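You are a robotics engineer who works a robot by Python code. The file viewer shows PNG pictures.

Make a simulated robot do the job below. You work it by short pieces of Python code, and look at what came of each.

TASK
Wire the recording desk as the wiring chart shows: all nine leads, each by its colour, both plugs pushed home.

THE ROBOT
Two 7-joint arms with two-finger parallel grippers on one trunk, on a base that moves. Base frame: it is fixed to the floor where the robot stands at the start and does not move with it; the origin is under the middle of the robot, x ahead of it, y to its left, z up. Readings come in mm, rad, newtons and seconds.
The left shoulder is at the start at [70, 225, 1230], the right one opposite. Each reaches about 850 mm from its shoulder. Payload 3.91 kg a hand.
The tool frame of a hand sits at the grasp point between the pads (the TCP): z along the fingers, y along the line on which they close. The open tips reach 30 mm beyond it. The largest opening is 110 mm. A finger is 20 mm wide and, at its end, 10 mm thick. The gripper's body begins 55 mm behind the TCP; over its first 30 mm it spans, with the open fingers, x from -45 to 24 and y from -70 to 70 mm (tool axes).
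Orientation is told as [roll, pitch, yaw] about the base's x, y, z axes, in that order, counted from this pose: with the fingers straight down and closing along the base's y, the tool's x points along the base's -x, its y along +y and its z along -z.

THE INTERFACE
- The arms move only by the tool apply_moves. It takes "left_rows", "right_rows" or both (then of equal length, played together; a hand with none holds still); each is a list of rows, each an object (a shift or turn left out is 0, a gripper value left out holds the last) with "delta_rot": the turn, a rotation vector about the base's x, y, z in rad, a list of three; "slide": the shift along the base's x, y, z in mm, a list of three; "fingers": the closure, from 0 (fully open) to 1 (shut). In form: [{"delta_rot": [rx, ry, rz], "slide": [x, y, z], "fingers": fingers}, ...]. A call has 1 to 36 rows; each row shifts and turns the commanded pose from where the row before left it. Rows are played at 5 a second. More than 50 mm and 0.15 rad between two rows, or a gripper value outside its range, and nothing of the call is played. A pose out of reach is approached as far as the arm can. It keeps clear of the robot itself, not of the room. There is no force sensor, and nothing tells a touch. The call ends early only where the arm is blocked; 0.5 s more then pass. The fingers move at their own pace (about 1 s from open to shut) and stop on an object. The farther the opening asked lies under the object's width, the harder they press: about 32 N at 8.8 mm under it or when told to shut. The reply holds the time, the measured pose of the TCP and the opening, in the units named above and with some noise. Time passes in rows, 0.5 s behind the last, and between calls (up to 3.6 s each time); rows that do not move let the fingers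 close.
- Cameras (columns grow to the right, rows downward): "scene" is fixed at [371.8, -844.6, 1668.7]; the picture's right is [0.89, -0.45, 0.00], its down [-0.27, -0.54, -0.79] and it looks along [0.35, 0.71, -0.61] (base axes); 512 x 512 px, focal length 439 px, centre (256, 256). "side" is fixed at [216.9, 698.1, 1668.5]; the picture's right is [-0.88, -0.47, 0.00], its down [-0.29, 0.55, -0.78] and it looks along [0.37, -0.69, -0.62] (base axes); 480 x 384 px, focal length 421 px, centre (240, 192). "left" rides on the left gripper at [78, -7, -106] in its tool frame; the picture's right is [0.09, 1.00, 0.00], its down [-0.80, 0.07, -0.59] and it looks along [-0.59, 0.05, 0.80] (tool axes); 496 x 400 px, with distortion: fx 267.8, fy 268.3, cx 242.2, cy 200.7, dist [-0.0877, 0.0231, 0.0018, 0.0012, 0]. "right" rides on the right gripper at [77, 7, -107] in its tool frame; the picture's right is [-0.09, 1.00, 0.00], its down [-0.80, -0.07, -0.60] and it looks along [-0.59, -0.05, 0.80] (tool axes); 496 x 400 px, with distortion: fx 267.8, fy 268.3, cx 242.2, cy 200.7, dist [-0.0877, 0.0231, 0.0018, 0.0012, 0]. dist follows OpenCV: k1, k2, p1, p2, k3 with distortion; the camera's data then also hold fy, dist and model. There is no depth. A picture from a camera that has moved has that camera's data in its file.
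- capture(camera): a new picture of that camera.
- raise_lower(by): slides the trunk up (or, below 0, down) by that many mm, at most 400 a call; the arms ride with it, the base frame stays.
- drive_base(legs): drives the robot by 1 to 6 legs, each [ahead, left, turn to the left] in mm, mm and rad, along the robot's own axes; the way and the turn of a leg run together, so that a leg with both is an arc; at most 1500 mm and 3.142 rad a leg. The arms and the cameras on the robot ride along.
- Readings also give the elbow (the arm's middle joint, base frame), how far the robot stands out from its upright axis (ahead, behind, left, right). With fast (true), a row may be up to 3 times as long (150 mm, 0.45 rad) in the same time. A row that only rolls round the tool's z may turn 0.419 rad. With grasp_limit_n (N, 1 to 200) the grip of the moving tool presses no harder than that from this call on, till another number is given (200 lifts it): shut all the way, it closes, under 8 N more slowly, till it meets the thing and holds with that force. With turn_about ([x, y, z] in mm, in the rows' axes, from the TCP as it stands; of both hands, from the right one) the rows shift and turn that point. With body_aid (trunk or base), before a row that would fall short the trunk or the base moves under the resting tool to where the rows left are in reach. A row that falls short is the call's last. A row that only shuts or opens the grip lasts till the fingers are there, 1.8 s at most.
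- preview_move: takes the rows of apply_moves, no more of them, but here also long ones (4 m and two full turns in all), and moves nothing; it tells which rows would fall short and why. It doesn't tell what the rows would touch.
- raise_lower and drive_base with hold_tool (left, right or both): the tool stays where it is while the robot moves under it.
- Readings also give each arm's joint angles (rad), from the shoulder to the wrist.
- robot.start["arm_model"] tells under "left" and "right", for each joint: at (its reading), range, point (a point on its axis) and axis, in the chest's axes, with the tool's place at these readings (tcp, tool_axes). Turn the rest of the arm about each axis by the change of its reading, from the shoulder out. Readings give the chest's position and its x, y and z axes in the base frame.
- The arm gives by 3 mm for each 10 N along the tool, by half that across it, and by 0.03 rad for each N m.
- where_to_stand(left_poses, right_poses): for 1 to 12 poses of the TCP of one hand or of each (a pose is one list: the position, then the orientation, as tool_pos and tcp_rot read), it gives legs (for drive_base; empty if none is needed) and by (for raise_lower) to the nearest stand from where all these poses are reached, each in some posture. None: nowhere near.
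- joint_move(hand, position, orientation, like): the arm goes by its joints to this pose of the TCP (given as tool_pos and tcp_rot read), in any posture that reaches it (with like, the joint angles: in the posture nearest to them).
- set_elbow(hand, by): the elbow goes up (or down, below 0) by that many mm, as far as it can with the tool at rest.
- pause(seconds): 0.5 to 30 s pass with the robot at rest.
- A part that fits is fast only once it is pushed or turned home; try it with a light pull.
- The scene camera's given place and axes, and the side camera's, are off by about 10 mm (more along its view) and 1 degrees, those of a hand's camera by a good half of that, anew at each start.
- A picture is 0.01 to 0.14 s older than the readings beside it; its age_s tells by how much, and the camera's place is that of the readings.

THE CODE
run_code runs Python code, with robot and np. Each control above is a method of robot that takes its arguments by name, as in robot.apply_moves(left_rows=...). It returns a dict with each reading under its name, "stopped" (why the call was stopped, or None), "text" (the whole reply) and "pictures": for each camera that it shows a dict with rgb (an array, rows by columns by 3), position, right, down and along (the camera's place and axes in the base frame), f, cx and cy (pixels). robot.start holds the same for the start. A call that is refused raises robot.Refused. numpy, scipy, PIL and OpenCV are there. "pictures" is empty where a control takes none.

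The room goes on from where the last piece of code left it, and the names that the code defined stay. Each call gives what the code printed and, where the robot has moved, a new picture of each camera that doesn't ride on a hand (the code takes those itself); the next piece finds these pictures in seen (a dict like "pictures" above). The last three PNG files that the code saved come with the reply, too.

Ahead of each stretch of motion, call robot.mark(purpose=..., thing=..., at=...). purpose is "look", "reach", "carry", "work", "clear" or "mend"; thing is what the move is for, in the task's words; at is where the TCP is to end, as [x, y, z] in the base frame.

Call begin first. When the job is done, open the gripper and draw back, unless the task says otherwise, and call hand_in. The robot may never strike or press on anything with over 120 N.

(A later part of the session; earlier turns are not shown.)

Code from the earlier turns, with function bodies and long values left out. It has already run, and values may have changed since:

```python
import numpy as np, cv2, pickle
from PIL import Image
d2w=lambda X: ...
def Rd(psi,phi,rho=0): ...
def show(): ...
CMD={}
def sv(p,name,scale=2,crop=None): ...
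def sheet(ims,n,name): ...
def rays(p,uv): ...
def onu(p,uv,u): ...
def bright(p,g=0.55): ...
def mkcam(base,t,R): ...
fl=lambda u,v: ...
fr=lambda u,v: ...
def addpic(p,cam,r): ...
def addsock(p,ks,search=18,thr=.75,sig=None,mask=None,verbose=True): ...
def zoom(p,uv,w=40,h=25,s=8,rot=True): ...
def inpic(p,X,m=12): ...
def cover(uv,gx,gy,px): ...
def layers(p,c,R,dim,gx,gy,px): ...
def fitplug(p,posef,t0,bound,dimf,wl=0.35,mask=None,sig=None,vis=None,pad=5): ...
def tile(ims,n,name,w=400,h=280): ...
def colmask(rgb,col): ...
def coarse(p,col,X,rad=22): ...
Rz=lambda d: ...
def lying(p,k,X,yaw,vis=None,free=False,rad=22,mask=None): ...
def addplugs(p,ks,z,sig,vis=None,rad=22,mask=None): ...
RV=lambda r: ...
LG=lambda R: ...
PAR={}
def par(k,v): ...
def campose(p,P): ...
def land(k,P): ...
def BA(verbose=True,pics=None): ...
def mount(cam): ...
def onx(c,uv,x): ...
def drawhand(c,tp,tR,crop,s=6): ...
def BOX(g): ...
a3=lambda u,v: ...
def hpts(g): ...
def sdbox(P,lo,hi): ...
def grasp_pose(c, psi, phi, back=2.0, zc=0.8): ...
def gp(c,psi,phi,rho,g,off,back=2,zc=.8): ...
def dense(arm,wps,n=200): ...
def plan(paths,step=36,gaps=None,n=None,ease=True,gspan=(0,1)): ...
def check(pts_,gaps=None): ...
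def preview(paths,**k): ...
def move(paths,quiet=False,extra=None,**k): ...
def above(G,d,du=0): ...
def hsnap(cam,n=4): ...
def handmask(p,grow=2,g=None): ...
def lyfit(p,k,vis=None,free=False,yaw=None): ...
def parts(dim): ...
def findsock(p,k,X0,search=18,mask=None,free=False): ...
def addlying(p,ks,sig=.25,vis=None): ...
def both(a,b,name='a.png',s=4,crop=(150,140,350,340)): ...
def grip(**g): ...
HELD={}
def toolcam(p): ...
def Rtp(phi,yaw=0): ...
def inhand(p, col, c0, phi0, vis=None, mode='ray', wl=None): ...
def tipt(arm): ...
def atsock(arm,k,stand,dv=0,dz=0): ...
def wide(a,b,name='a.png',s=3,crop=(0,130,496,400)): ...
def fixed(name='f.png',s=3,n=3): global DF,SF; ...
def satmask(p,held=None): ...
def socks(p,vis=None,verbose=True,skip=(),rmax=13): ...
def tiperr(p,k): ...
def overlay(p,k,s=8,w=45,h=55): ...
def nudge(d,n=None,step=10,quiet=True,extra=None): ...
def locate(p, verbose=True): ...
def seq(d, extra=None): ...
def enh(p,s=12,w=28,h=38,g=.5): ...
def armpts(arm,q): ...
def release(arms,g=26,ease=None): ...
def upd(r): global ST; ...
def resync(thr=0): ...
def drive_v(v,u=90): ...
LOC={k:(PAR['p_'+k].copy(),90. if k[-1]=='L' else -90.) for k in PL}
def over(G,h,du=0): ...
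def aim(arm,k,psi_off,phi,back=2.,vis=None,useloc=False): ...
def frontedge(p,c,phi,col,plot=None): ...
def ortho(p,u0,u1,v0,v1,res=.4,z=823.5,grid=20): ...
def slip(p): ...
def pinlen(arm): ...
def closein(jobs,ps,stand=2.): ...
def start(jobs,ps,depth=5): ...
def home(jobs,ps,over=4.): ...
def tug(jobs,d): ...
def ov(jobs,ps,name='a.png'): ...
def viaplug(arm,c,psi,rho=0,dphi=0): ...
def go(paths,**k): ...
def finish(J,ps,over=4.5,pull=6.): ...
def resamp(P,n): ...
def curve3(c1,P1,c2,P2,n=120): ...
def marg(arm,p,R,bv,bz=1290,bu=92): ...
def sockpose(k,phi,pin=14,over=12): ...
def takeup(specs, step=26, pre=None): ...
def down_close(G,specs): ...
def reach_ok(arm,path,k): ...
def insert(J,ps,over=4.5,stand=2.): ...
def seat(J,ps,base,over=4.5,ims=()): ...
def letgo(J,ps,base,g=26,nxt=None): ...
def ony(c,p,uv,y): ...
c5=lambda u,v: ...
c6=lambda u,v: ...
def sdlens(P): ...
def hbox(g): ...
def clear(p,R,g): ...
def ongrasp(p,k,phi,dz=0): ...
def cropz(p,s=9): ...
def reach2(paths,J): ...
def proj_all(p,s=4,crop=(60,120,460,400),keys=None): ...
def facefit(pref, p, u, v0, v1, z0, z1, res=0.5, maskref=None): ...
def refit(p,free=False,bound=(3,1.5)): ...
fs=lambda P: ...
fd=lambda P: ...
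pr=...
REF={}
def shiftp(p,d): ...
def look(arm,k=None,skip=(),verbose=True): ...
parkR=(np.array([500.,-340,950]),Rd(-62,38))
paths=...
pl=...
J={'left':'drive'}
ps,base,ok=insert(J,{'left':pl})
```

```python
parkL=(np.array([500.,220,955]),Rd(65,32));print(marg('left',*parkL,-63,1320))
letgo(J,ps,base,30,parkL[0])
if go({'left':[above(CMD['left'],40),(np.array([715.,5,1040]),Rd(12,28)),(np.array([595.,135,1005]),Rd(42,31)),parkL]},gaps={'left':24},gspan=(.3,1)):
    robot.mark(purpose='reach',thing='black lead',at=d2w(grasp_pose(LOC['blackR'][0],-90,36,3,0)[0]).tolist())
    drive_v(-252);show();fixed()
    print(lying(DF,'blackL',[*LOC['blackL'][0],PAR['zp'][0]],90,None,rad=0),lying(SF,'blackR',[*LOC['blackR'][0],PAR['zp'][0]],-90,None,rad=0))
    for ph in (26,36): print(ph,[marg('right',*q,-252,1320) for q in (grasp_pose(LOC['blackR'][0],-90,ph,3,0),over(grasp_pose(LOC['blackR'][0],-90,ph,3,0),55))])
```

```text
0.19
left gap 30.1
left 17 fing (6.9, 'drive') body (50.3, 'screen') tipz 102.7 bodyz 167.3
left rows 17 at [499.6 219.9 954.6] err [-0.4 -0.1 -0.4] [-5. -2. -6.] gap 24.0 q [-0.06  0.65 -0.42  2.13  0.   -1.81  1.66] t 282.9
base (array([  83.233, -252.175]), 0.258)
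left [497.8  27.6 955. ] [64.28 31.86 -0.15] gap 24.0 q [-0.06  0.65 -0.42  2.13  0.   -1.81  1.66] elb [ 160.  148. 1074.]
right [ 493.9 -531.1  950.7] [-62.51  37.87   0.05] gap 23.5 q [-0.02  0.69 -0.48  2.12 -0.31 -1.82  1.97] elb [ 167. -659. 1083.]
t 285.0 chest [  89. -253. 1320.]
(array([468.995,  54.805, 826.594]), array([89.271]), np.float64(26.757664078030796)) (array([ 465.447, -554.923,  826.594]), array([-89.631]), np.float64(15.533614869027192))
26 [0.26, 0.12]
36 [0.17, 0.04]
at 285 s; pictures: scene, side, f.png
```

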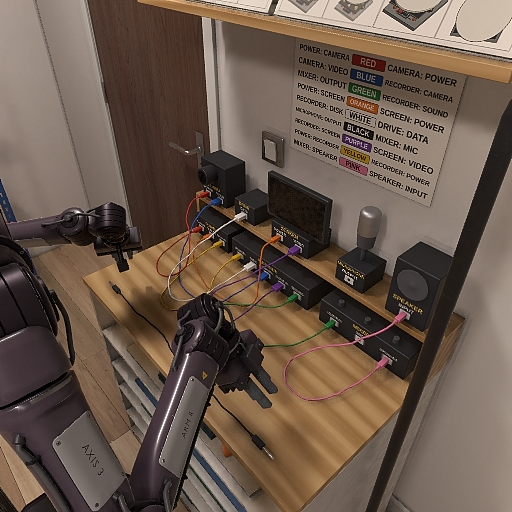

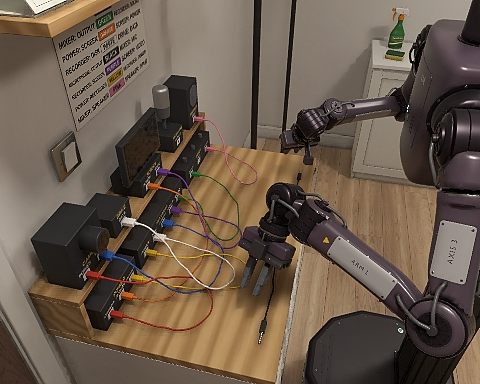

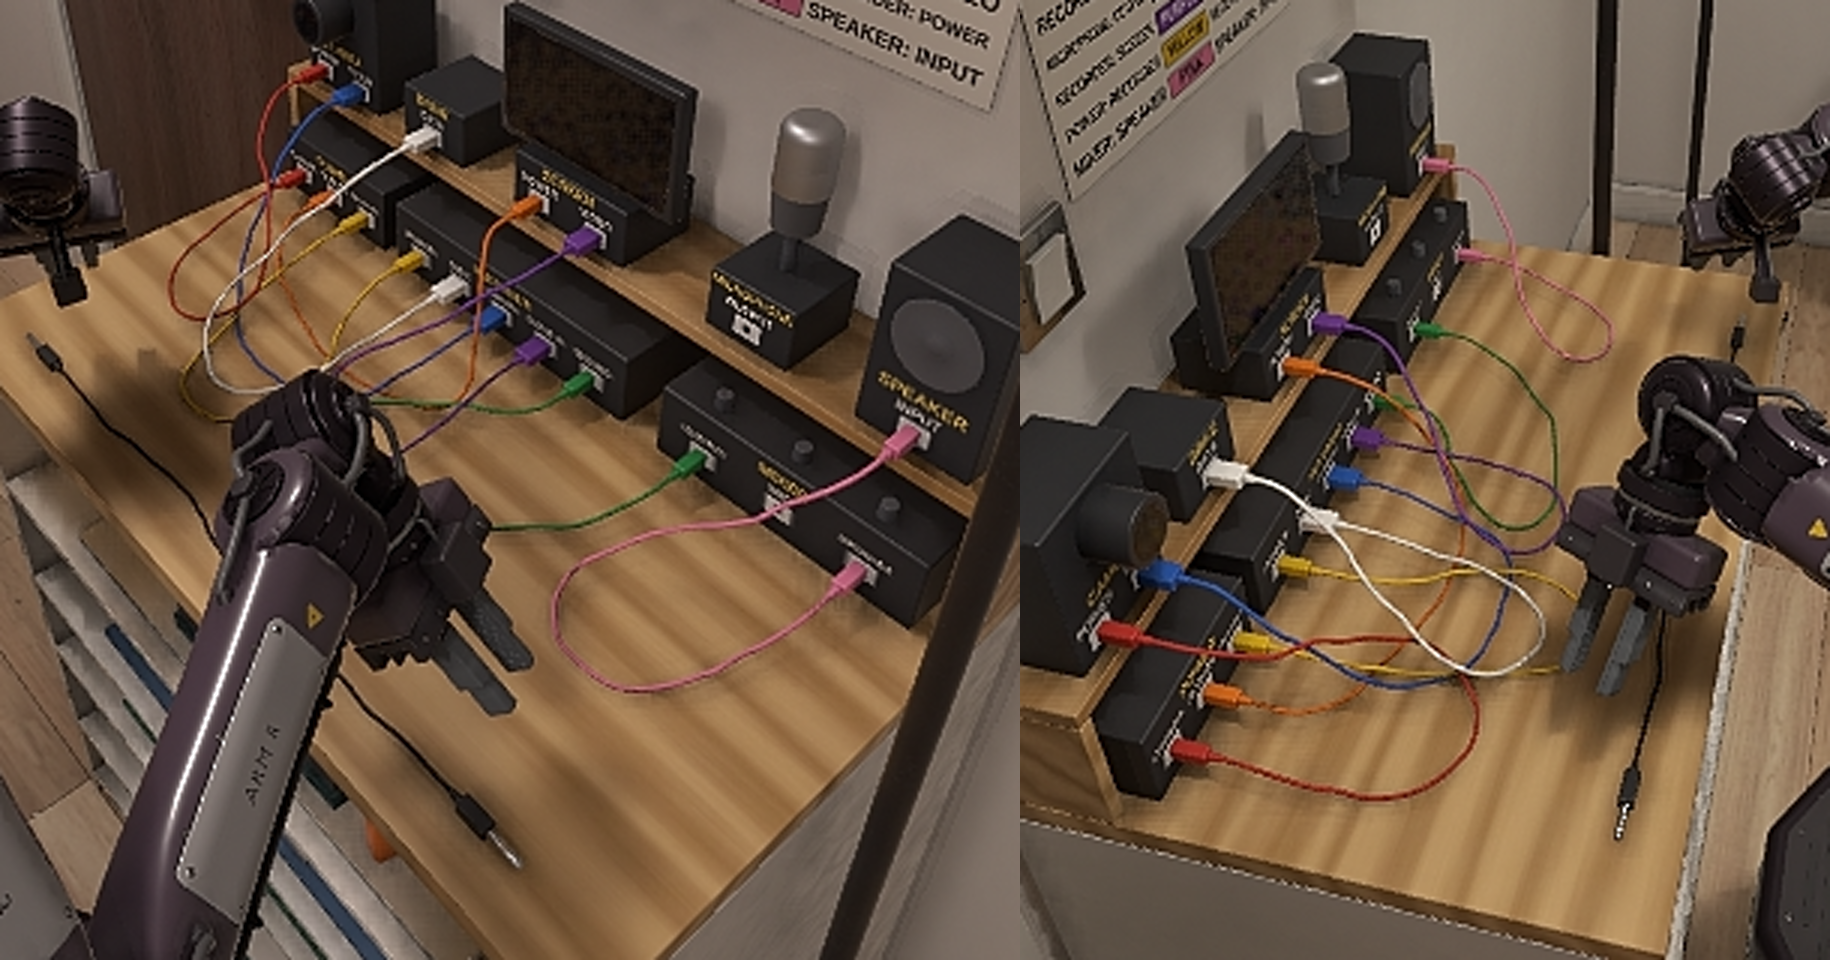

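```python
LOC['blackR']=(np.array([465.9,-554.8]),-89.8)
SP={'left':('blackL',90,26,24,2),'right':('blackR',-90,36,24,3)}
G=takeup(SP)
```

```text
left 9 fing (288.4, 'lowdev') body (274.3, 'lens') tipz 15.0 bodyz 85.3
right 9 fing (217.4, 'pole') body (234.1, 'pole') tipz 15.0 bodyz 75.5
left rows 9 at [469.5  43.5 868. ] err [1.  1.  0.1] [ 2. -2.  1.] gap 24.0 q [-0.12  0.55 -0.42  1.9   0.18 -1.77  1.88] t 287.3
right rows 9 at [ 466.1 -537.3  866.2] err [ 0.2  1.9 -0.5] [ 1. -1.  2.] gap 23.5 q [-0.    0.59 -0.57  1.85 -0.13 -1.87  2.26] t 287.3
left 
left vis-cmd [ 0.2  1.1 -0.7] [ 2. -3.  0.] read-cmd [ 0.2  1.1 -0.7] sd [0.7 0.7 0.7] cost 0.0 n 0
blackL moved [-0.1  0.6  0. ] yaw [89.8] rms 13.1
left down by [ -0.4  -0.5 -14.3]
right 
right vis-cmd [ 0.   1.8 -0.7] [ 0. -0.  2.] read-cmd [ 0.   1.8 -0.7] sd [0.7 0.7 0.7] cost 0.0 n 0
blackR moved [-0.2  1.2  0. ] yaw [-90.6] rms 5.6
right down by [ -0.2  -0.7 -14.3]
at 287 s; pictures: scene, side, a.png
```

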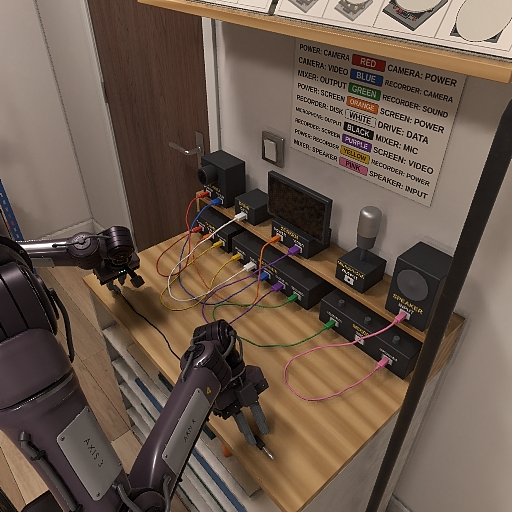

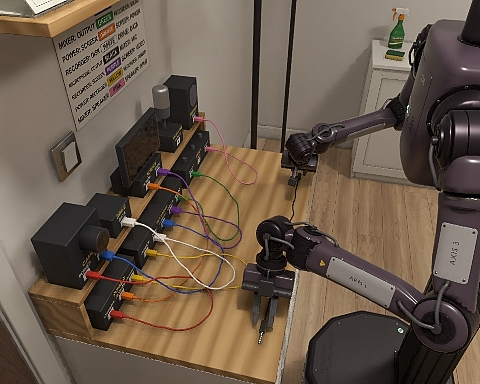

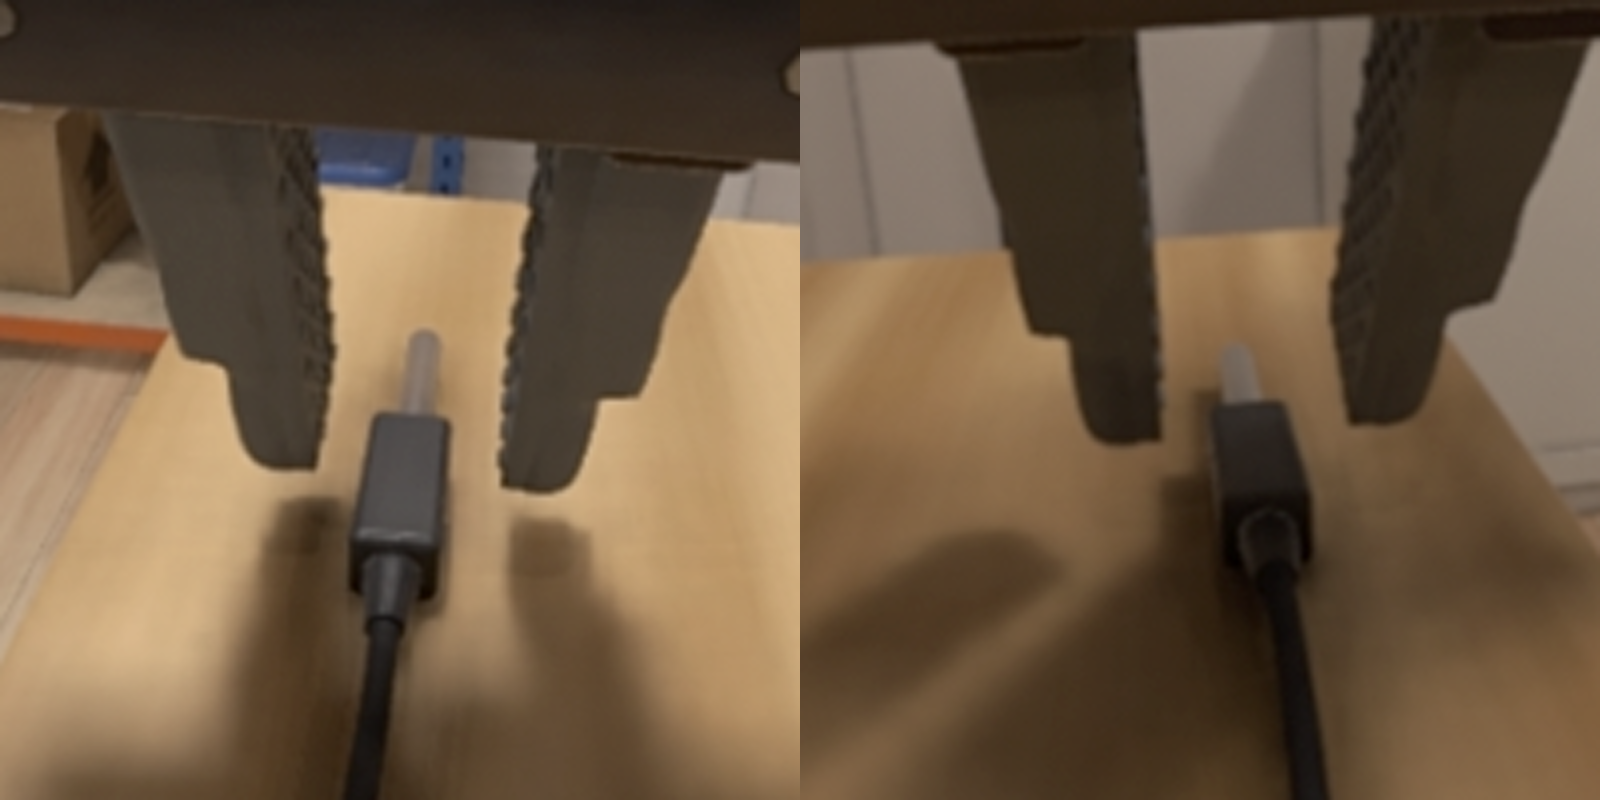

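```python
G['right']=(G['right'][0]+[0,-.6,-.9],G['right'][1]);G['left']=(G['left'][0]+[0,0,-.3],G['left'][1])
down_close(G,SP)
```

```text
left rows 3 at [465.9  42.9 854.1] err [-2.3  0.9  0.7] [ 0. -4.  1.] gap 24.0 q [-0.12  0.54 -0.44  1.87  0.19 -1.74  1.89] t 288.9
right rows 3 at [ 466.6 -539.3  852.6] err [1.  1.2 1.1] [ 1. -2.  5.] gap 23.5 q [ 0.01  0.59 -0.59  1.81 -0.12 -1.83  2.27] t 288.9
left plug in tool [ 0.2 -0.9 29.8] moved [0.1 0.1] tipz 0.4
right plug in tool [ 1.6 -0.8 30.3] moved [-0.7 -1.8] tipz 0.2
left gap 11.7 err [-1.7  0.8 -0.6] t 289.9
right gap 11.7 err [0.6 1.7 0.8] t 289.9
left blackL centre in tool [ 0.44  0.05 28.86] shift (axis,up) [0.39 0.07]
right blackR centre in tool [ 2.47 -0.25 29.93] shift (axis,up) [1.31 0.39]
at 290 s; pictures: scene, side, a.png
```

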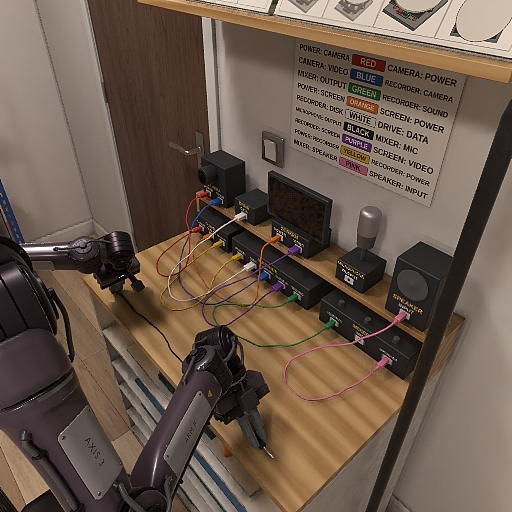

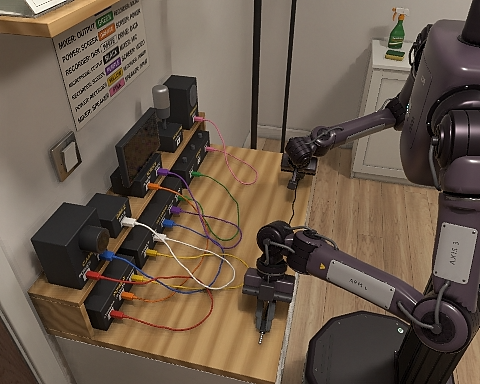

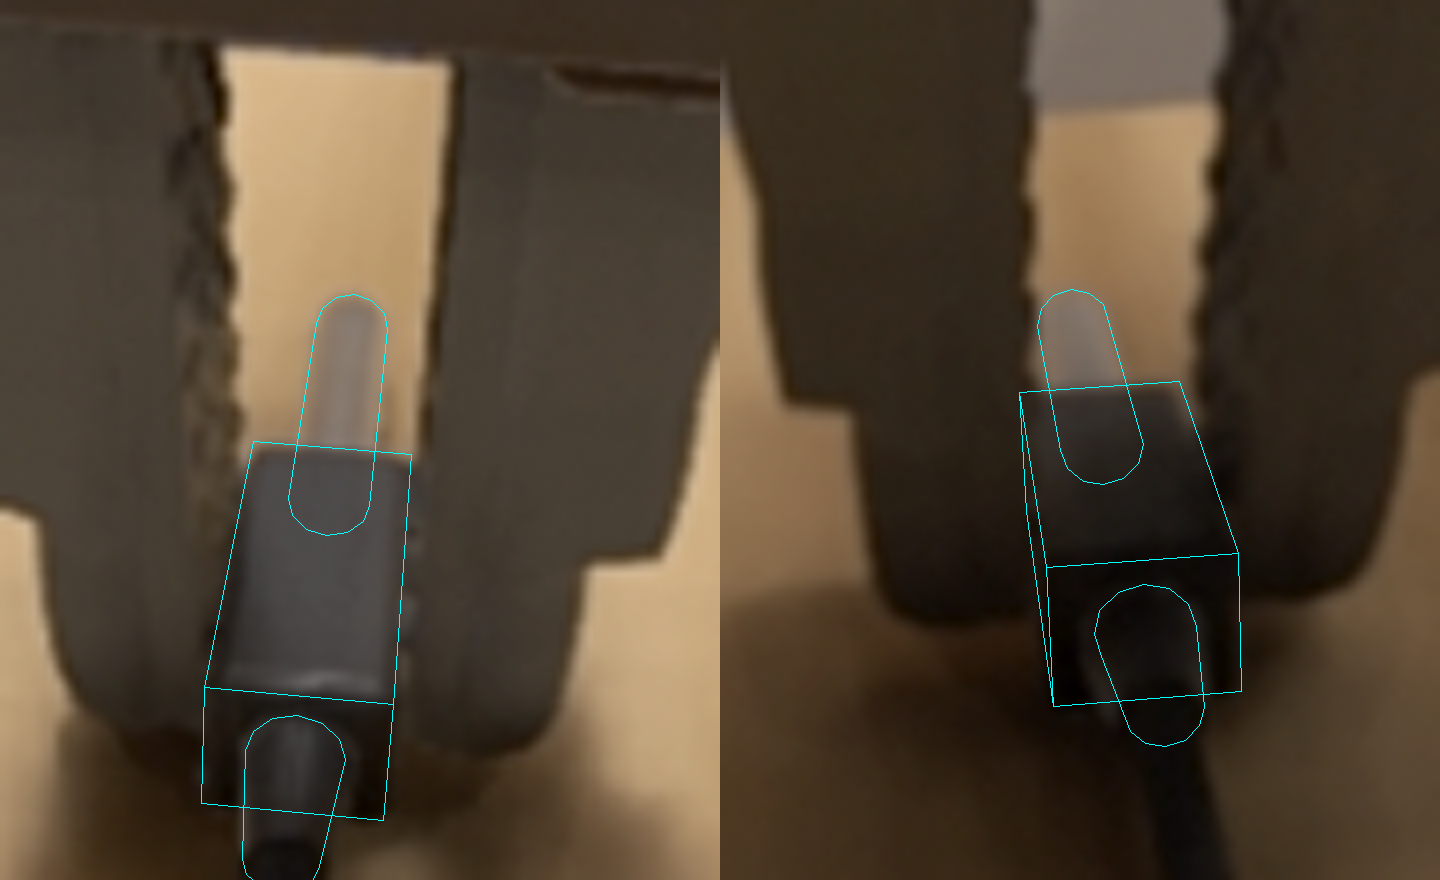

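```python
robot.mark(purpose='carry',thing='black lead',at=d2w(atsock('right','m2',9)[0]).tolist())
p1_={'left':[viaplug('left',(470,52,865),86),viaplug('left',(495,46,935),68,0,2),viaplug('left',(565,45,975),57,0,5)],
     'right':[viaplug('right',(467,-550,865),-84),viaplug('right',(495,-545,932),-64),viaplug('right',(575,-520,970),-45)]}
if go(p1_):
    paths={'right':[viaplug('right',(670,-470,950),-18),viaplug('right',(730,-470,890),0),viaplug('right',(750,-492,861),0),viaplug('right',(752,-526,851),0),atsock('right','m2',9)],
           'left':[viaplug('left',(600,15,985),55,0,5),viaplug('left',(620,-70,985),55,0,5)]}
    if reach2(paths,{'right':'m2'}) and go(paths):
        pr=look('right','m2');print(slip(pr));Image.fromarray(overlay(pr,'m2')).save('a.png');Image.fromarray(proj_all(pr,3,(0,100,496,400))).save('b.png');fixed()
```

```text
left 9 fing (233.8, 'lens') body (218.8, 'lens') tipz 0.4 bodyz 70.7
right 9 fing (201.8, 'pole') body (224.0, 'pole') tipz -0.2 bodyz 60.3
left rows 9 at [558.   32.8 999.6] err [ 0.8 -0.  -0.4] [ 1. -1.  1.] gap 11.7 q [ 0.08  0.52 -0.32  2.06 -0.02 -1.84  1.38] t 292.2
right rows 9 at [ 564.3 -507.9  995.4] err [ 0.1  0.9 -0.3] [-0. -0. -4.] gap 11.7 q [ 0.09  0.52 -0.35  2.07 -0.38 -1.73  1.57] t 292.2
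right 12 fing (43.2, 'lowdev') body (88.1, 'lowdev') tipz 24.2 bodyz 84.7
left 12 fing (198.8, 'lowdev') body (200.3, 'lens') tipz 147.5 bodyz 213.1
right rows 12 at [ 745.8 -529.2  876. ] err [0.8 0.4 0.1] [3. 0. 0.] gap 11.7 q [ 0.48  0.51 -0.47  1.22 -0.53 -0.76  0.97] t 295.4
left rows 12 at [ 612.4  -81.6 1008.8] err [ 0.7  0.3 -1.2] [4. 2. 2.] gap 11.6 q [ 0.44  0.35 -0.64  1.81 -0.04 -1.94  1.54] t 295.4
right 
right vis-cmd [ 0.7  0.8 -0.1] [ 4.  0. -1.] read-cmd [ 0.7  0.8 -0.1] sd [0.7 0.7 0.7] cost 0.0 n 0
right m2 tip [-8.35  0.88 -0.07] axis [-0. -0.]
0.62
at 295 s; pictures: scene, side, a.png, b.png, f.png
```

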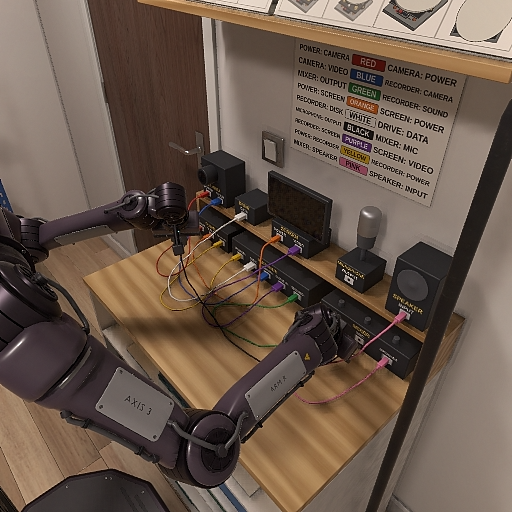

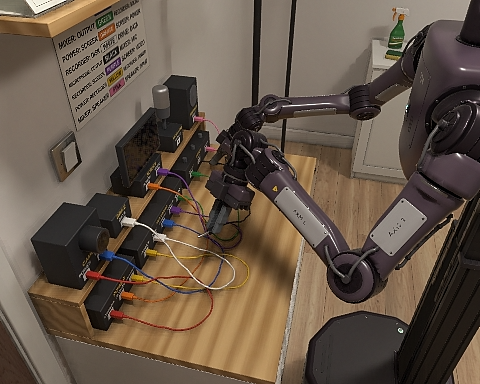

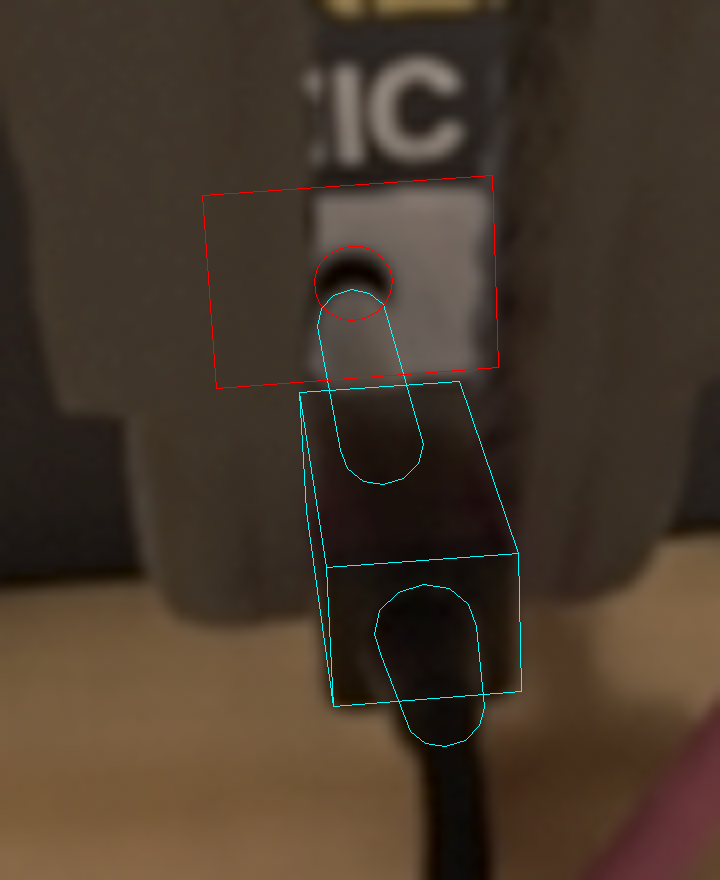

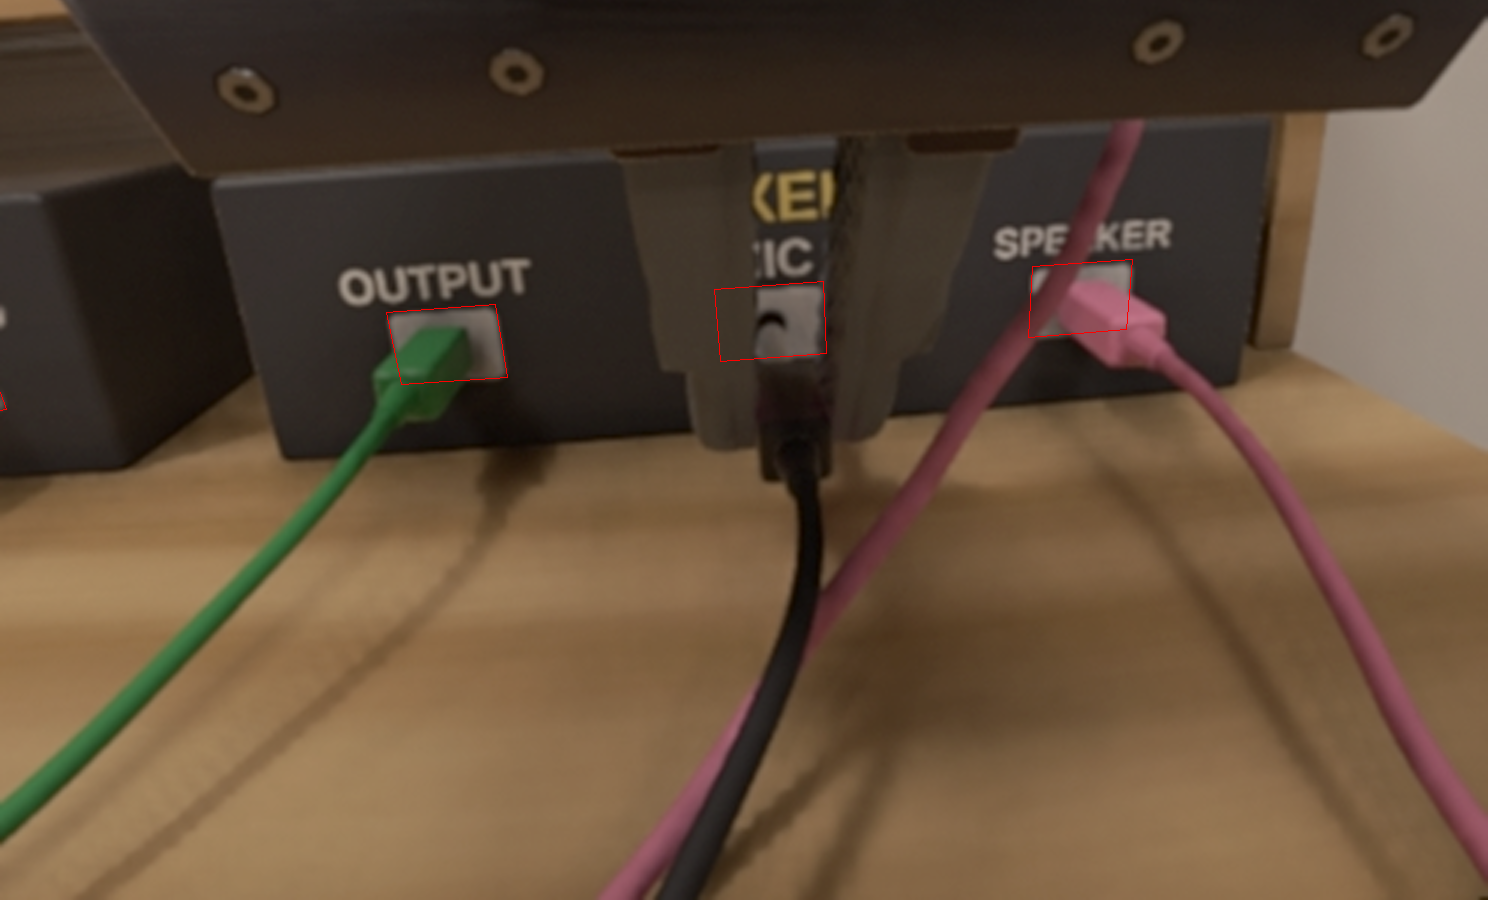

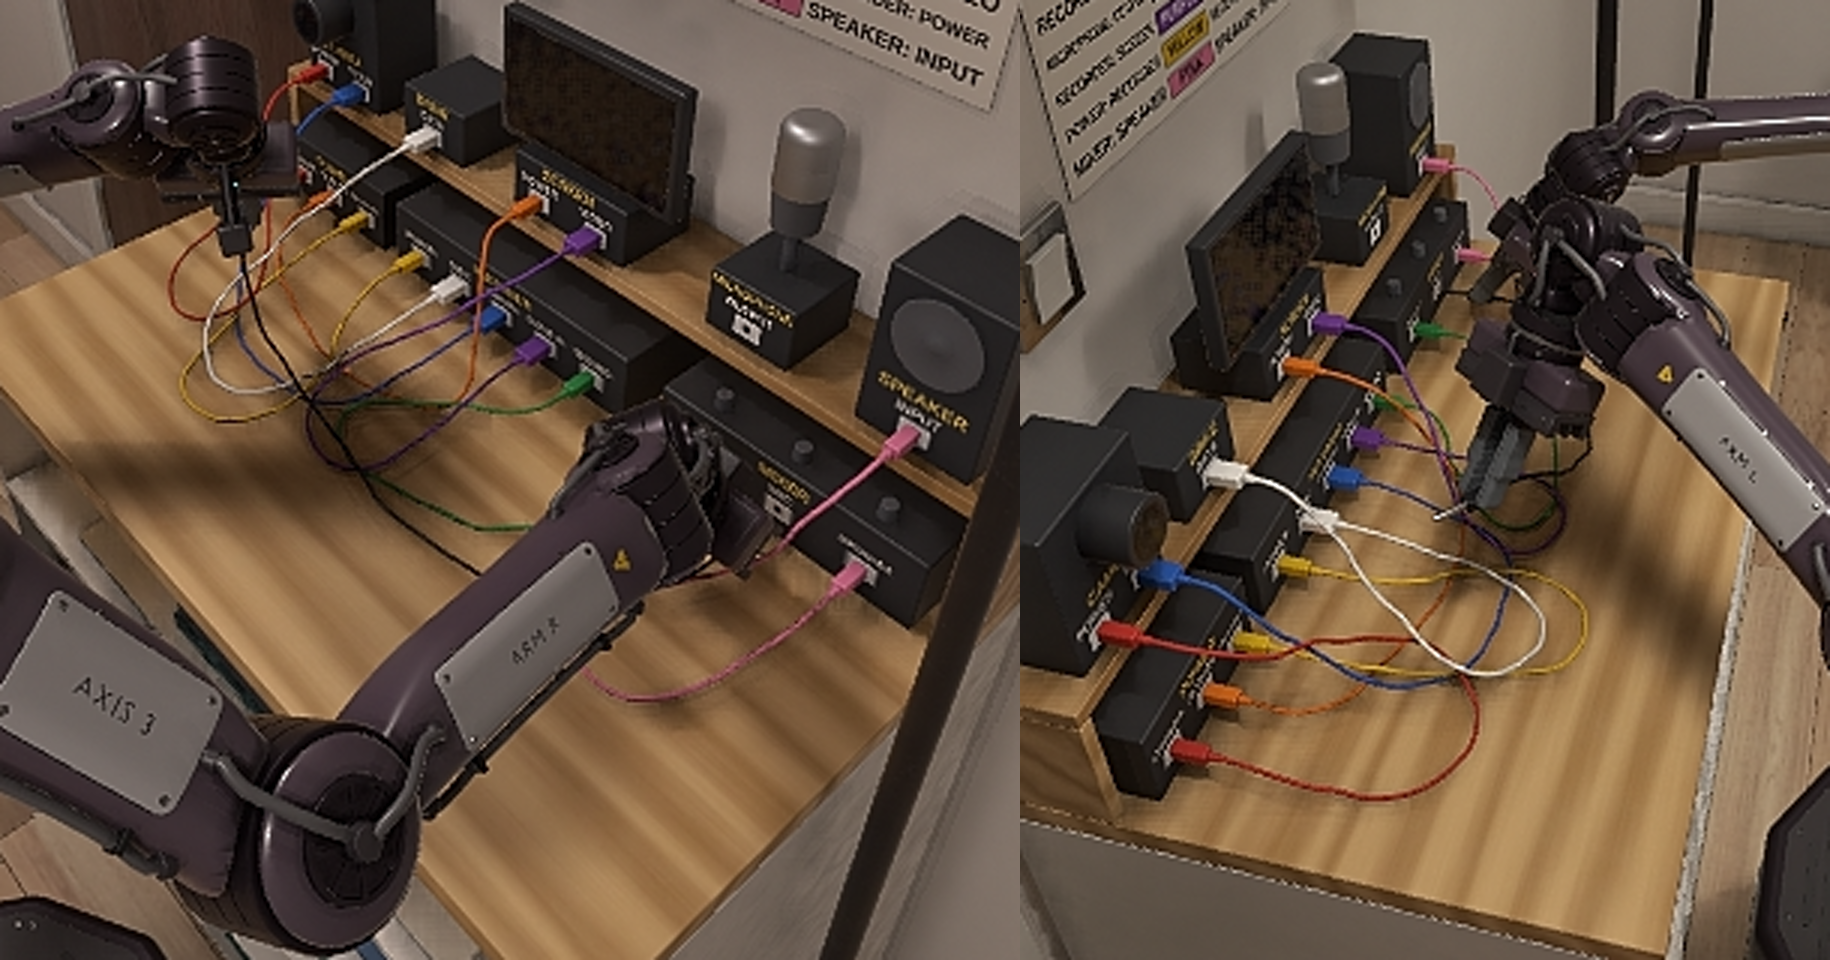

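```python
def insert_long(J,ps):
    a0=list(J)[0];k=J[a0]
    robot.mark(purpose='work',thing='black lead',at=d2w(atsock(a0,k,-pinlen(a0))[0]).tolist())
    ps=closein(J,ps,2.);base={a_:(p['vp']-p['cmd'][0]) for a_,p in ps.items()};ims=[overlay(ps[a0],k)];print('base lag',base[a0].round(1))
    ps=start(J,ps,7)
    if ps[a0]['err'][0]<2.8:
        print('NOT ENTERED?');Image.fromarray(np.hstack(ims+[overlay(ps[a0],k)])).save('a.png');return ps,base,False
    d0=ps[a0]['err'][0];seq({a0:[[5,0,0]]*3});p=look(a0,k,[k],False);ps={a0:p};print('lag',(p['vp']-p['cmd'][0]).round(1))
    if p['err'][0]-d0<12:
        print('STUCK?');Image.fromarray(np.hstack(ims+[overlay(p,k)])).save('a.png');return ps,base,False
    return seat(J,ps,base,4.5,ims)
shiftp(pr,np.array([0,0,.35]));HELD['right']['c']=HELD['right']['c']+Rtp(36)@np.array([0,0,.25]);pr['err']=tiperr(pr,'m2')[0];print(pr['err'])
REF['m2']=(pr,(814.8,-640,-420,858,890))
J={'right':'m2'};ps,base,ok=insert_long(J,{'right':pr});print(ok)
Image.fromarray(proj_all(ps['right'],3,(0,100,496,400))).save('b.png')
```

```text
[-8.351  0.88   0.534]
   facefit [ 0.34 -0.65 -0.41] 2.4 14475
right m2 tip [-1.85 -0.85 -0.58] axis [-0.   0.1]
base lag [ 0.8  0.  -0.4]
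   facefit [-0.26 -0.14 -1.04] 3.2 14426
right m2 tip [6.11 0.11 0.11] axis [0.1 0.1]
right slip -0.66 lag [-0.1  0.  -0.3] [ 4. -1.  0.]
   facefit [0.32 0.31 0.04] 4.0 14188
right m2 tip [18.08  0.22  0.29] axis [ 0.  -0.1]
lag [-3.1  0.2  0.1]
STUCK?
False
at 299 s; pictures: scene, side, a.png, b.png
```

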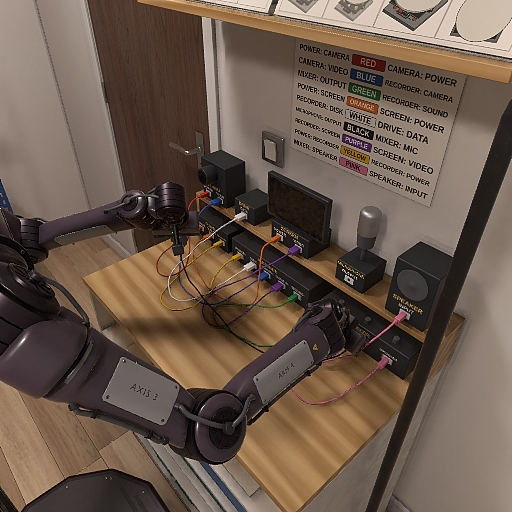

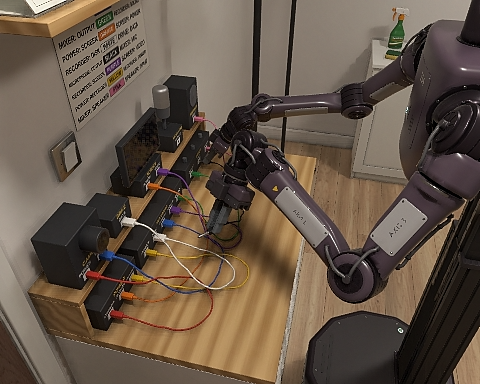

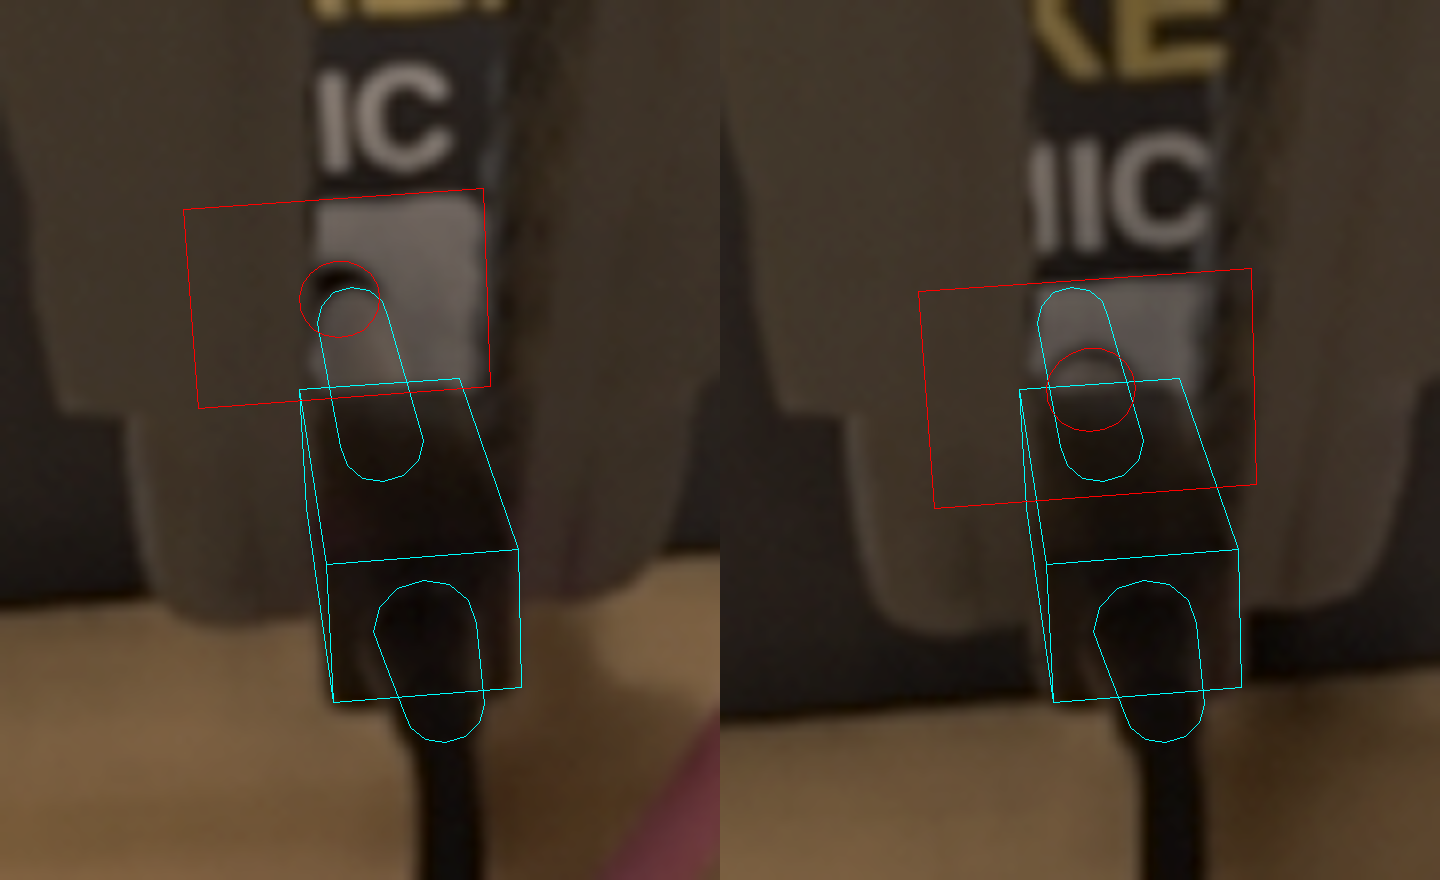

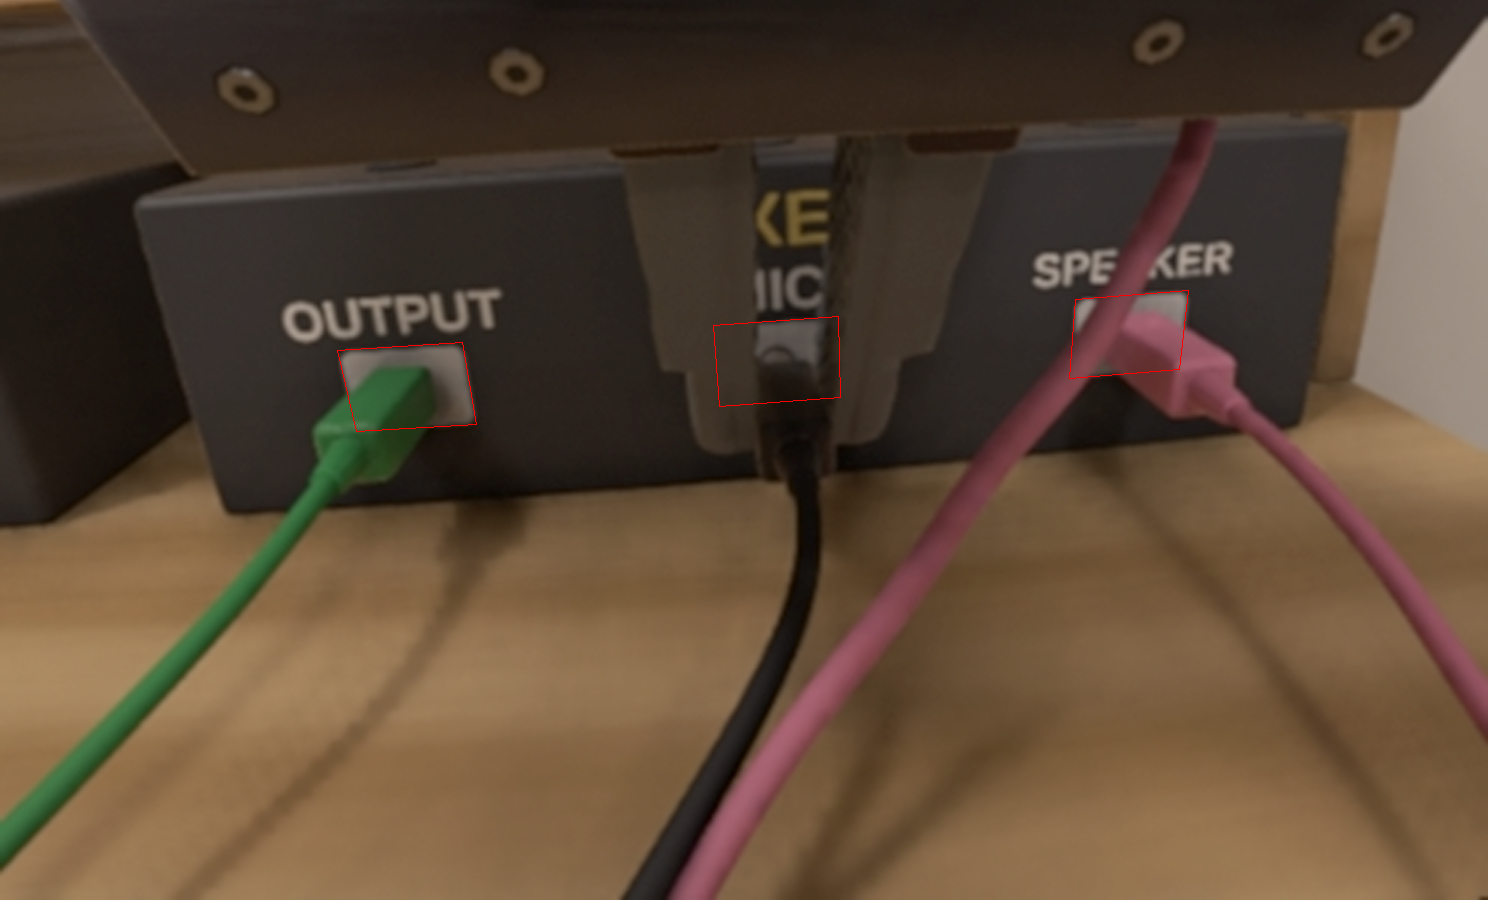

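```python
d0=ps['right']['err'][0]
seq({'right':[[5,0,0]]});p=look('right','m2',['m2'],False);ps={'right':p};print('lag',(p['vp']-p['cmd'][0]).round(1))
if p['err'][0]-d0>3.3:
    ps,base,ok=seat(J,ps,base,3.8);print(ok)
else: Image.fromarray(overlay(p,'m2')).save('a.png')
Image.fromarray(proj_all(ps['right'],3,(0,100,496,400))).save('b.png')
```

```text
facefit [-0.85 -0.75  0.09] 3.6 14144
right m2 tip [21.6   0.18  0.24] axis [ 0.2 -0.3]
lag [-4.5 -0.1  0.2]
   facefit [-0.67 -0.3   0.03] 4.1 14041
right m2 tip [30.19  0.16 -0.  ] axis [ 0.1 -0.6]
right HOME slip -0.56 lag [-7.5  0.   0.4] [ 2. 11.  2.]
pressed by {'right': np.float64(8.3)}
   facefit [ 0.12 -0.2  -0.09] 4.4 13788
right m2 tip [30.18  0.1   0.24] axis [0.  0.1]
right TUG slip -0.53 lag [ 2.6  0.1 -0.1] [ 2. -1. -1.]
right depth change under pull -0.0
True
at 301 s; pictures: scene, side, a.png, b.png
```

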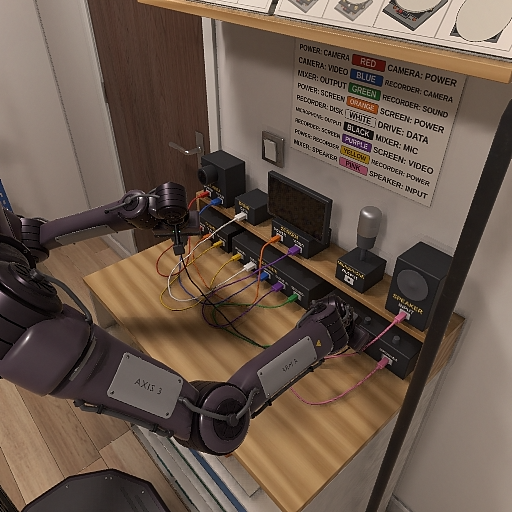

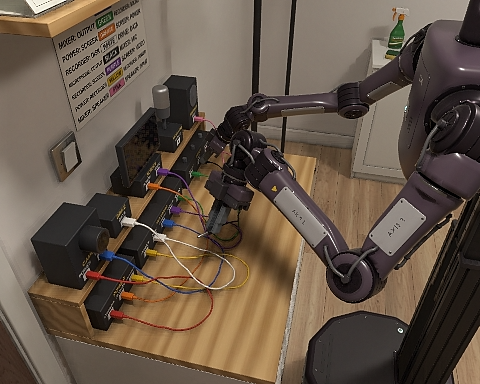

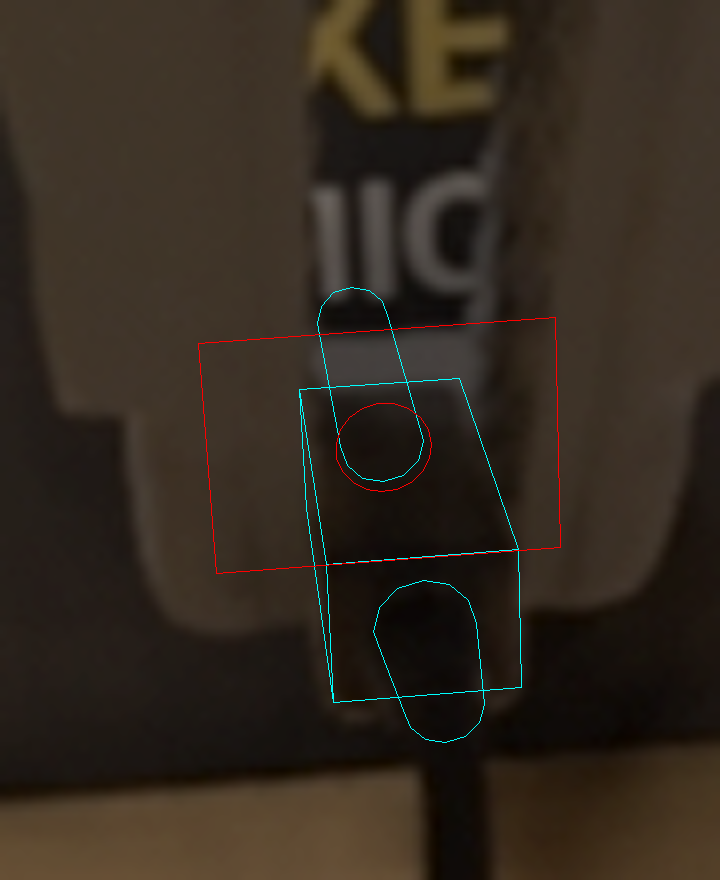

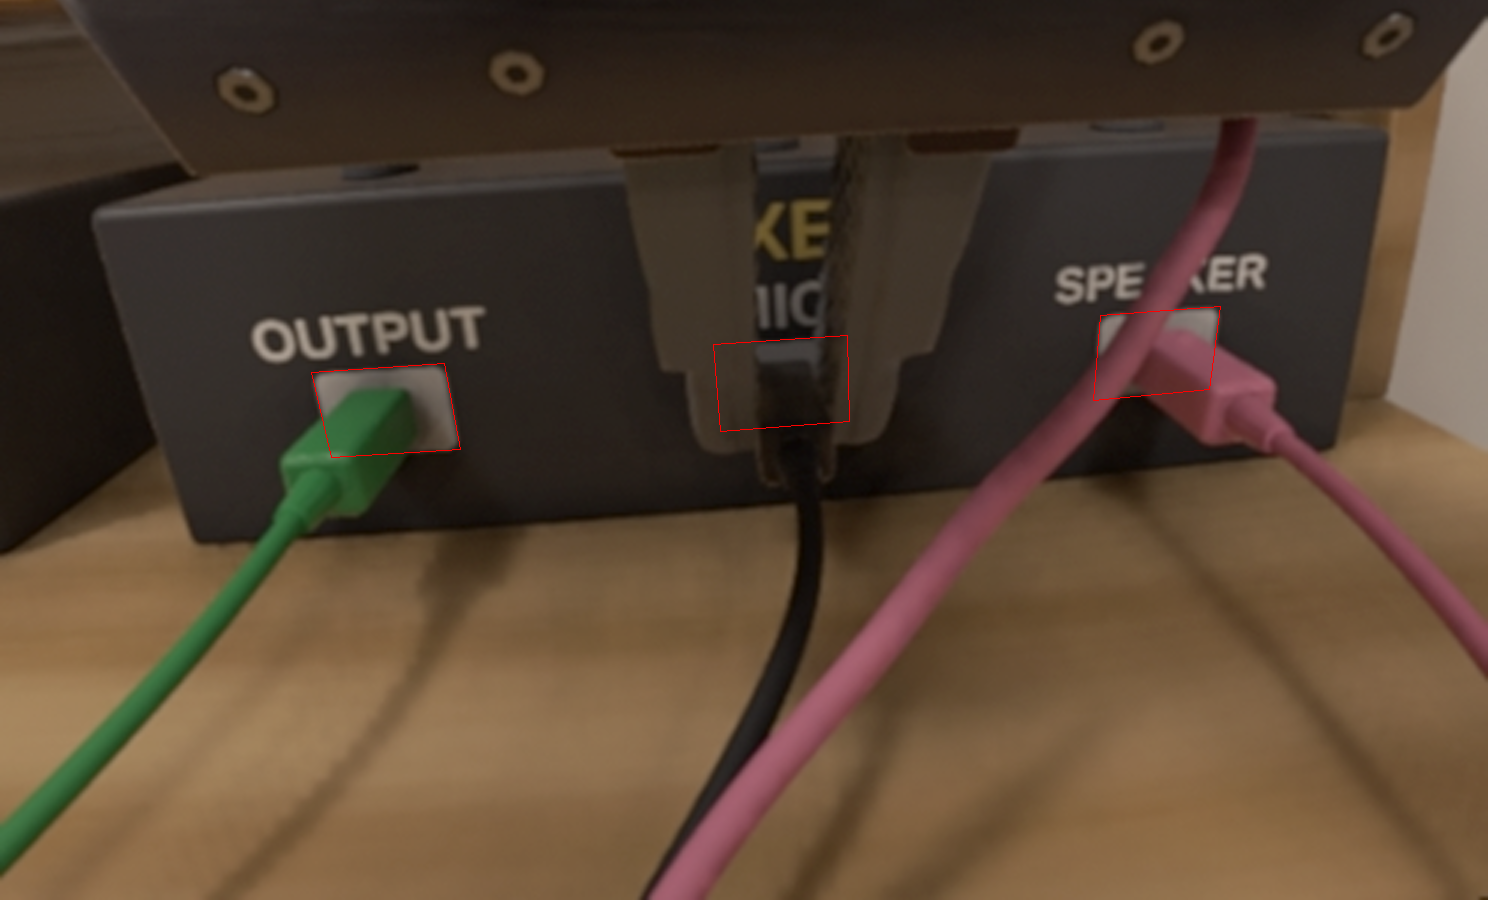

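```python
parkR=(np.array([510.,-480,990]),Rd(-15,42));print(marg('right',*parkR,-253,1320))
letgo(J,ps,base,24,parkR[0])
if go({'right':[above(CMD['right'],28),(np.array([742.,-482,925]),Rd(0,36)),(np.array([650.,-470,985]),Rd(-8,39)),parkR]},gaps={'right':40},gspan=(.6,1)):
    robot.mark(purpose='carry',thing='black lead',at=d2w(atsock('left','mic',9)[0]).tolist())
    drive_v(-462);show()
    paths={'left':[viaplug('left',(700,-380,998),25,0,2),viaplug('left',(755,-443,980),2),atsock('left','mic',17),atsock('left','mic',9)]}
    if reach2(paths,{'left':'mic'}) and go(paths):
        pl=look('left','mic');print(slip(pl));Image.fromarray(overlay(pl,'mic')).save('a.png');Image.fromarray(proj_all(pl,3,(0,100,496,400))).save('b.png')
    fixed()
```

```text
0.2
right gap 23.8
right 12 fing (4.8, 'lowdev') body (54.6, 'shelf') tipz 24.5 bodyz 85.0
right rows 12 at [ 511.4 -479.5  989.4] err [ 1.4  0.5 -0.6] [ 3. -1.  1.] gap 39.7 q [-0.08  0.98 -0.48  2.34 -0.39 -1.3   1.6 ] t 305.3
base (array([  89.826, -461.914]), 0.256)
left [ 619.5 -290.4 1008.8] [55.32 31.05  0.29] gap 11.6 q [ 0.43  0.34 -0.62  1.8  -0.09 -1.93  1.56] elb [ 298. -149. 1065.]
right [ 518.1 -690.   989.2] [-14.87  42.     0.13] gap 39.7 q [-0.07  0.98 -0.48  2.34 -0.39 -1.3   1.6 ] elb [ 165. -932. 1148.]
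t 307.5 chest [  96. -464. 1321.]
left 12 fing (40.7, 'shelf') body (67.6, 'mic2') tipz 143.6 bodyz 213.8
left rows 12 at [ 782.2 -450.1  996.1] err [-1.  -0.3 -0.4] [-6. -1. -2.] gap 11.7 q [ 0.79 -0.09 -0.47  1.03 -0.38 -1.35  0.85] t 310.4
left mic(0.1,-0.3 r6 v0.3)
left vis-cmd [-1.4  0.4 -0. ] [-6. -1. -3.] read-cmd [-1.5  0.5 -0.2] sd [0.63 0.28 0.41] cost 0.2 n 1
left mic tip [-10.37   0.09   0.02] axis [-0.1  0. ]
-0.24
at 310 s; pictures: scene, side, a.png, b.png, f.png
```

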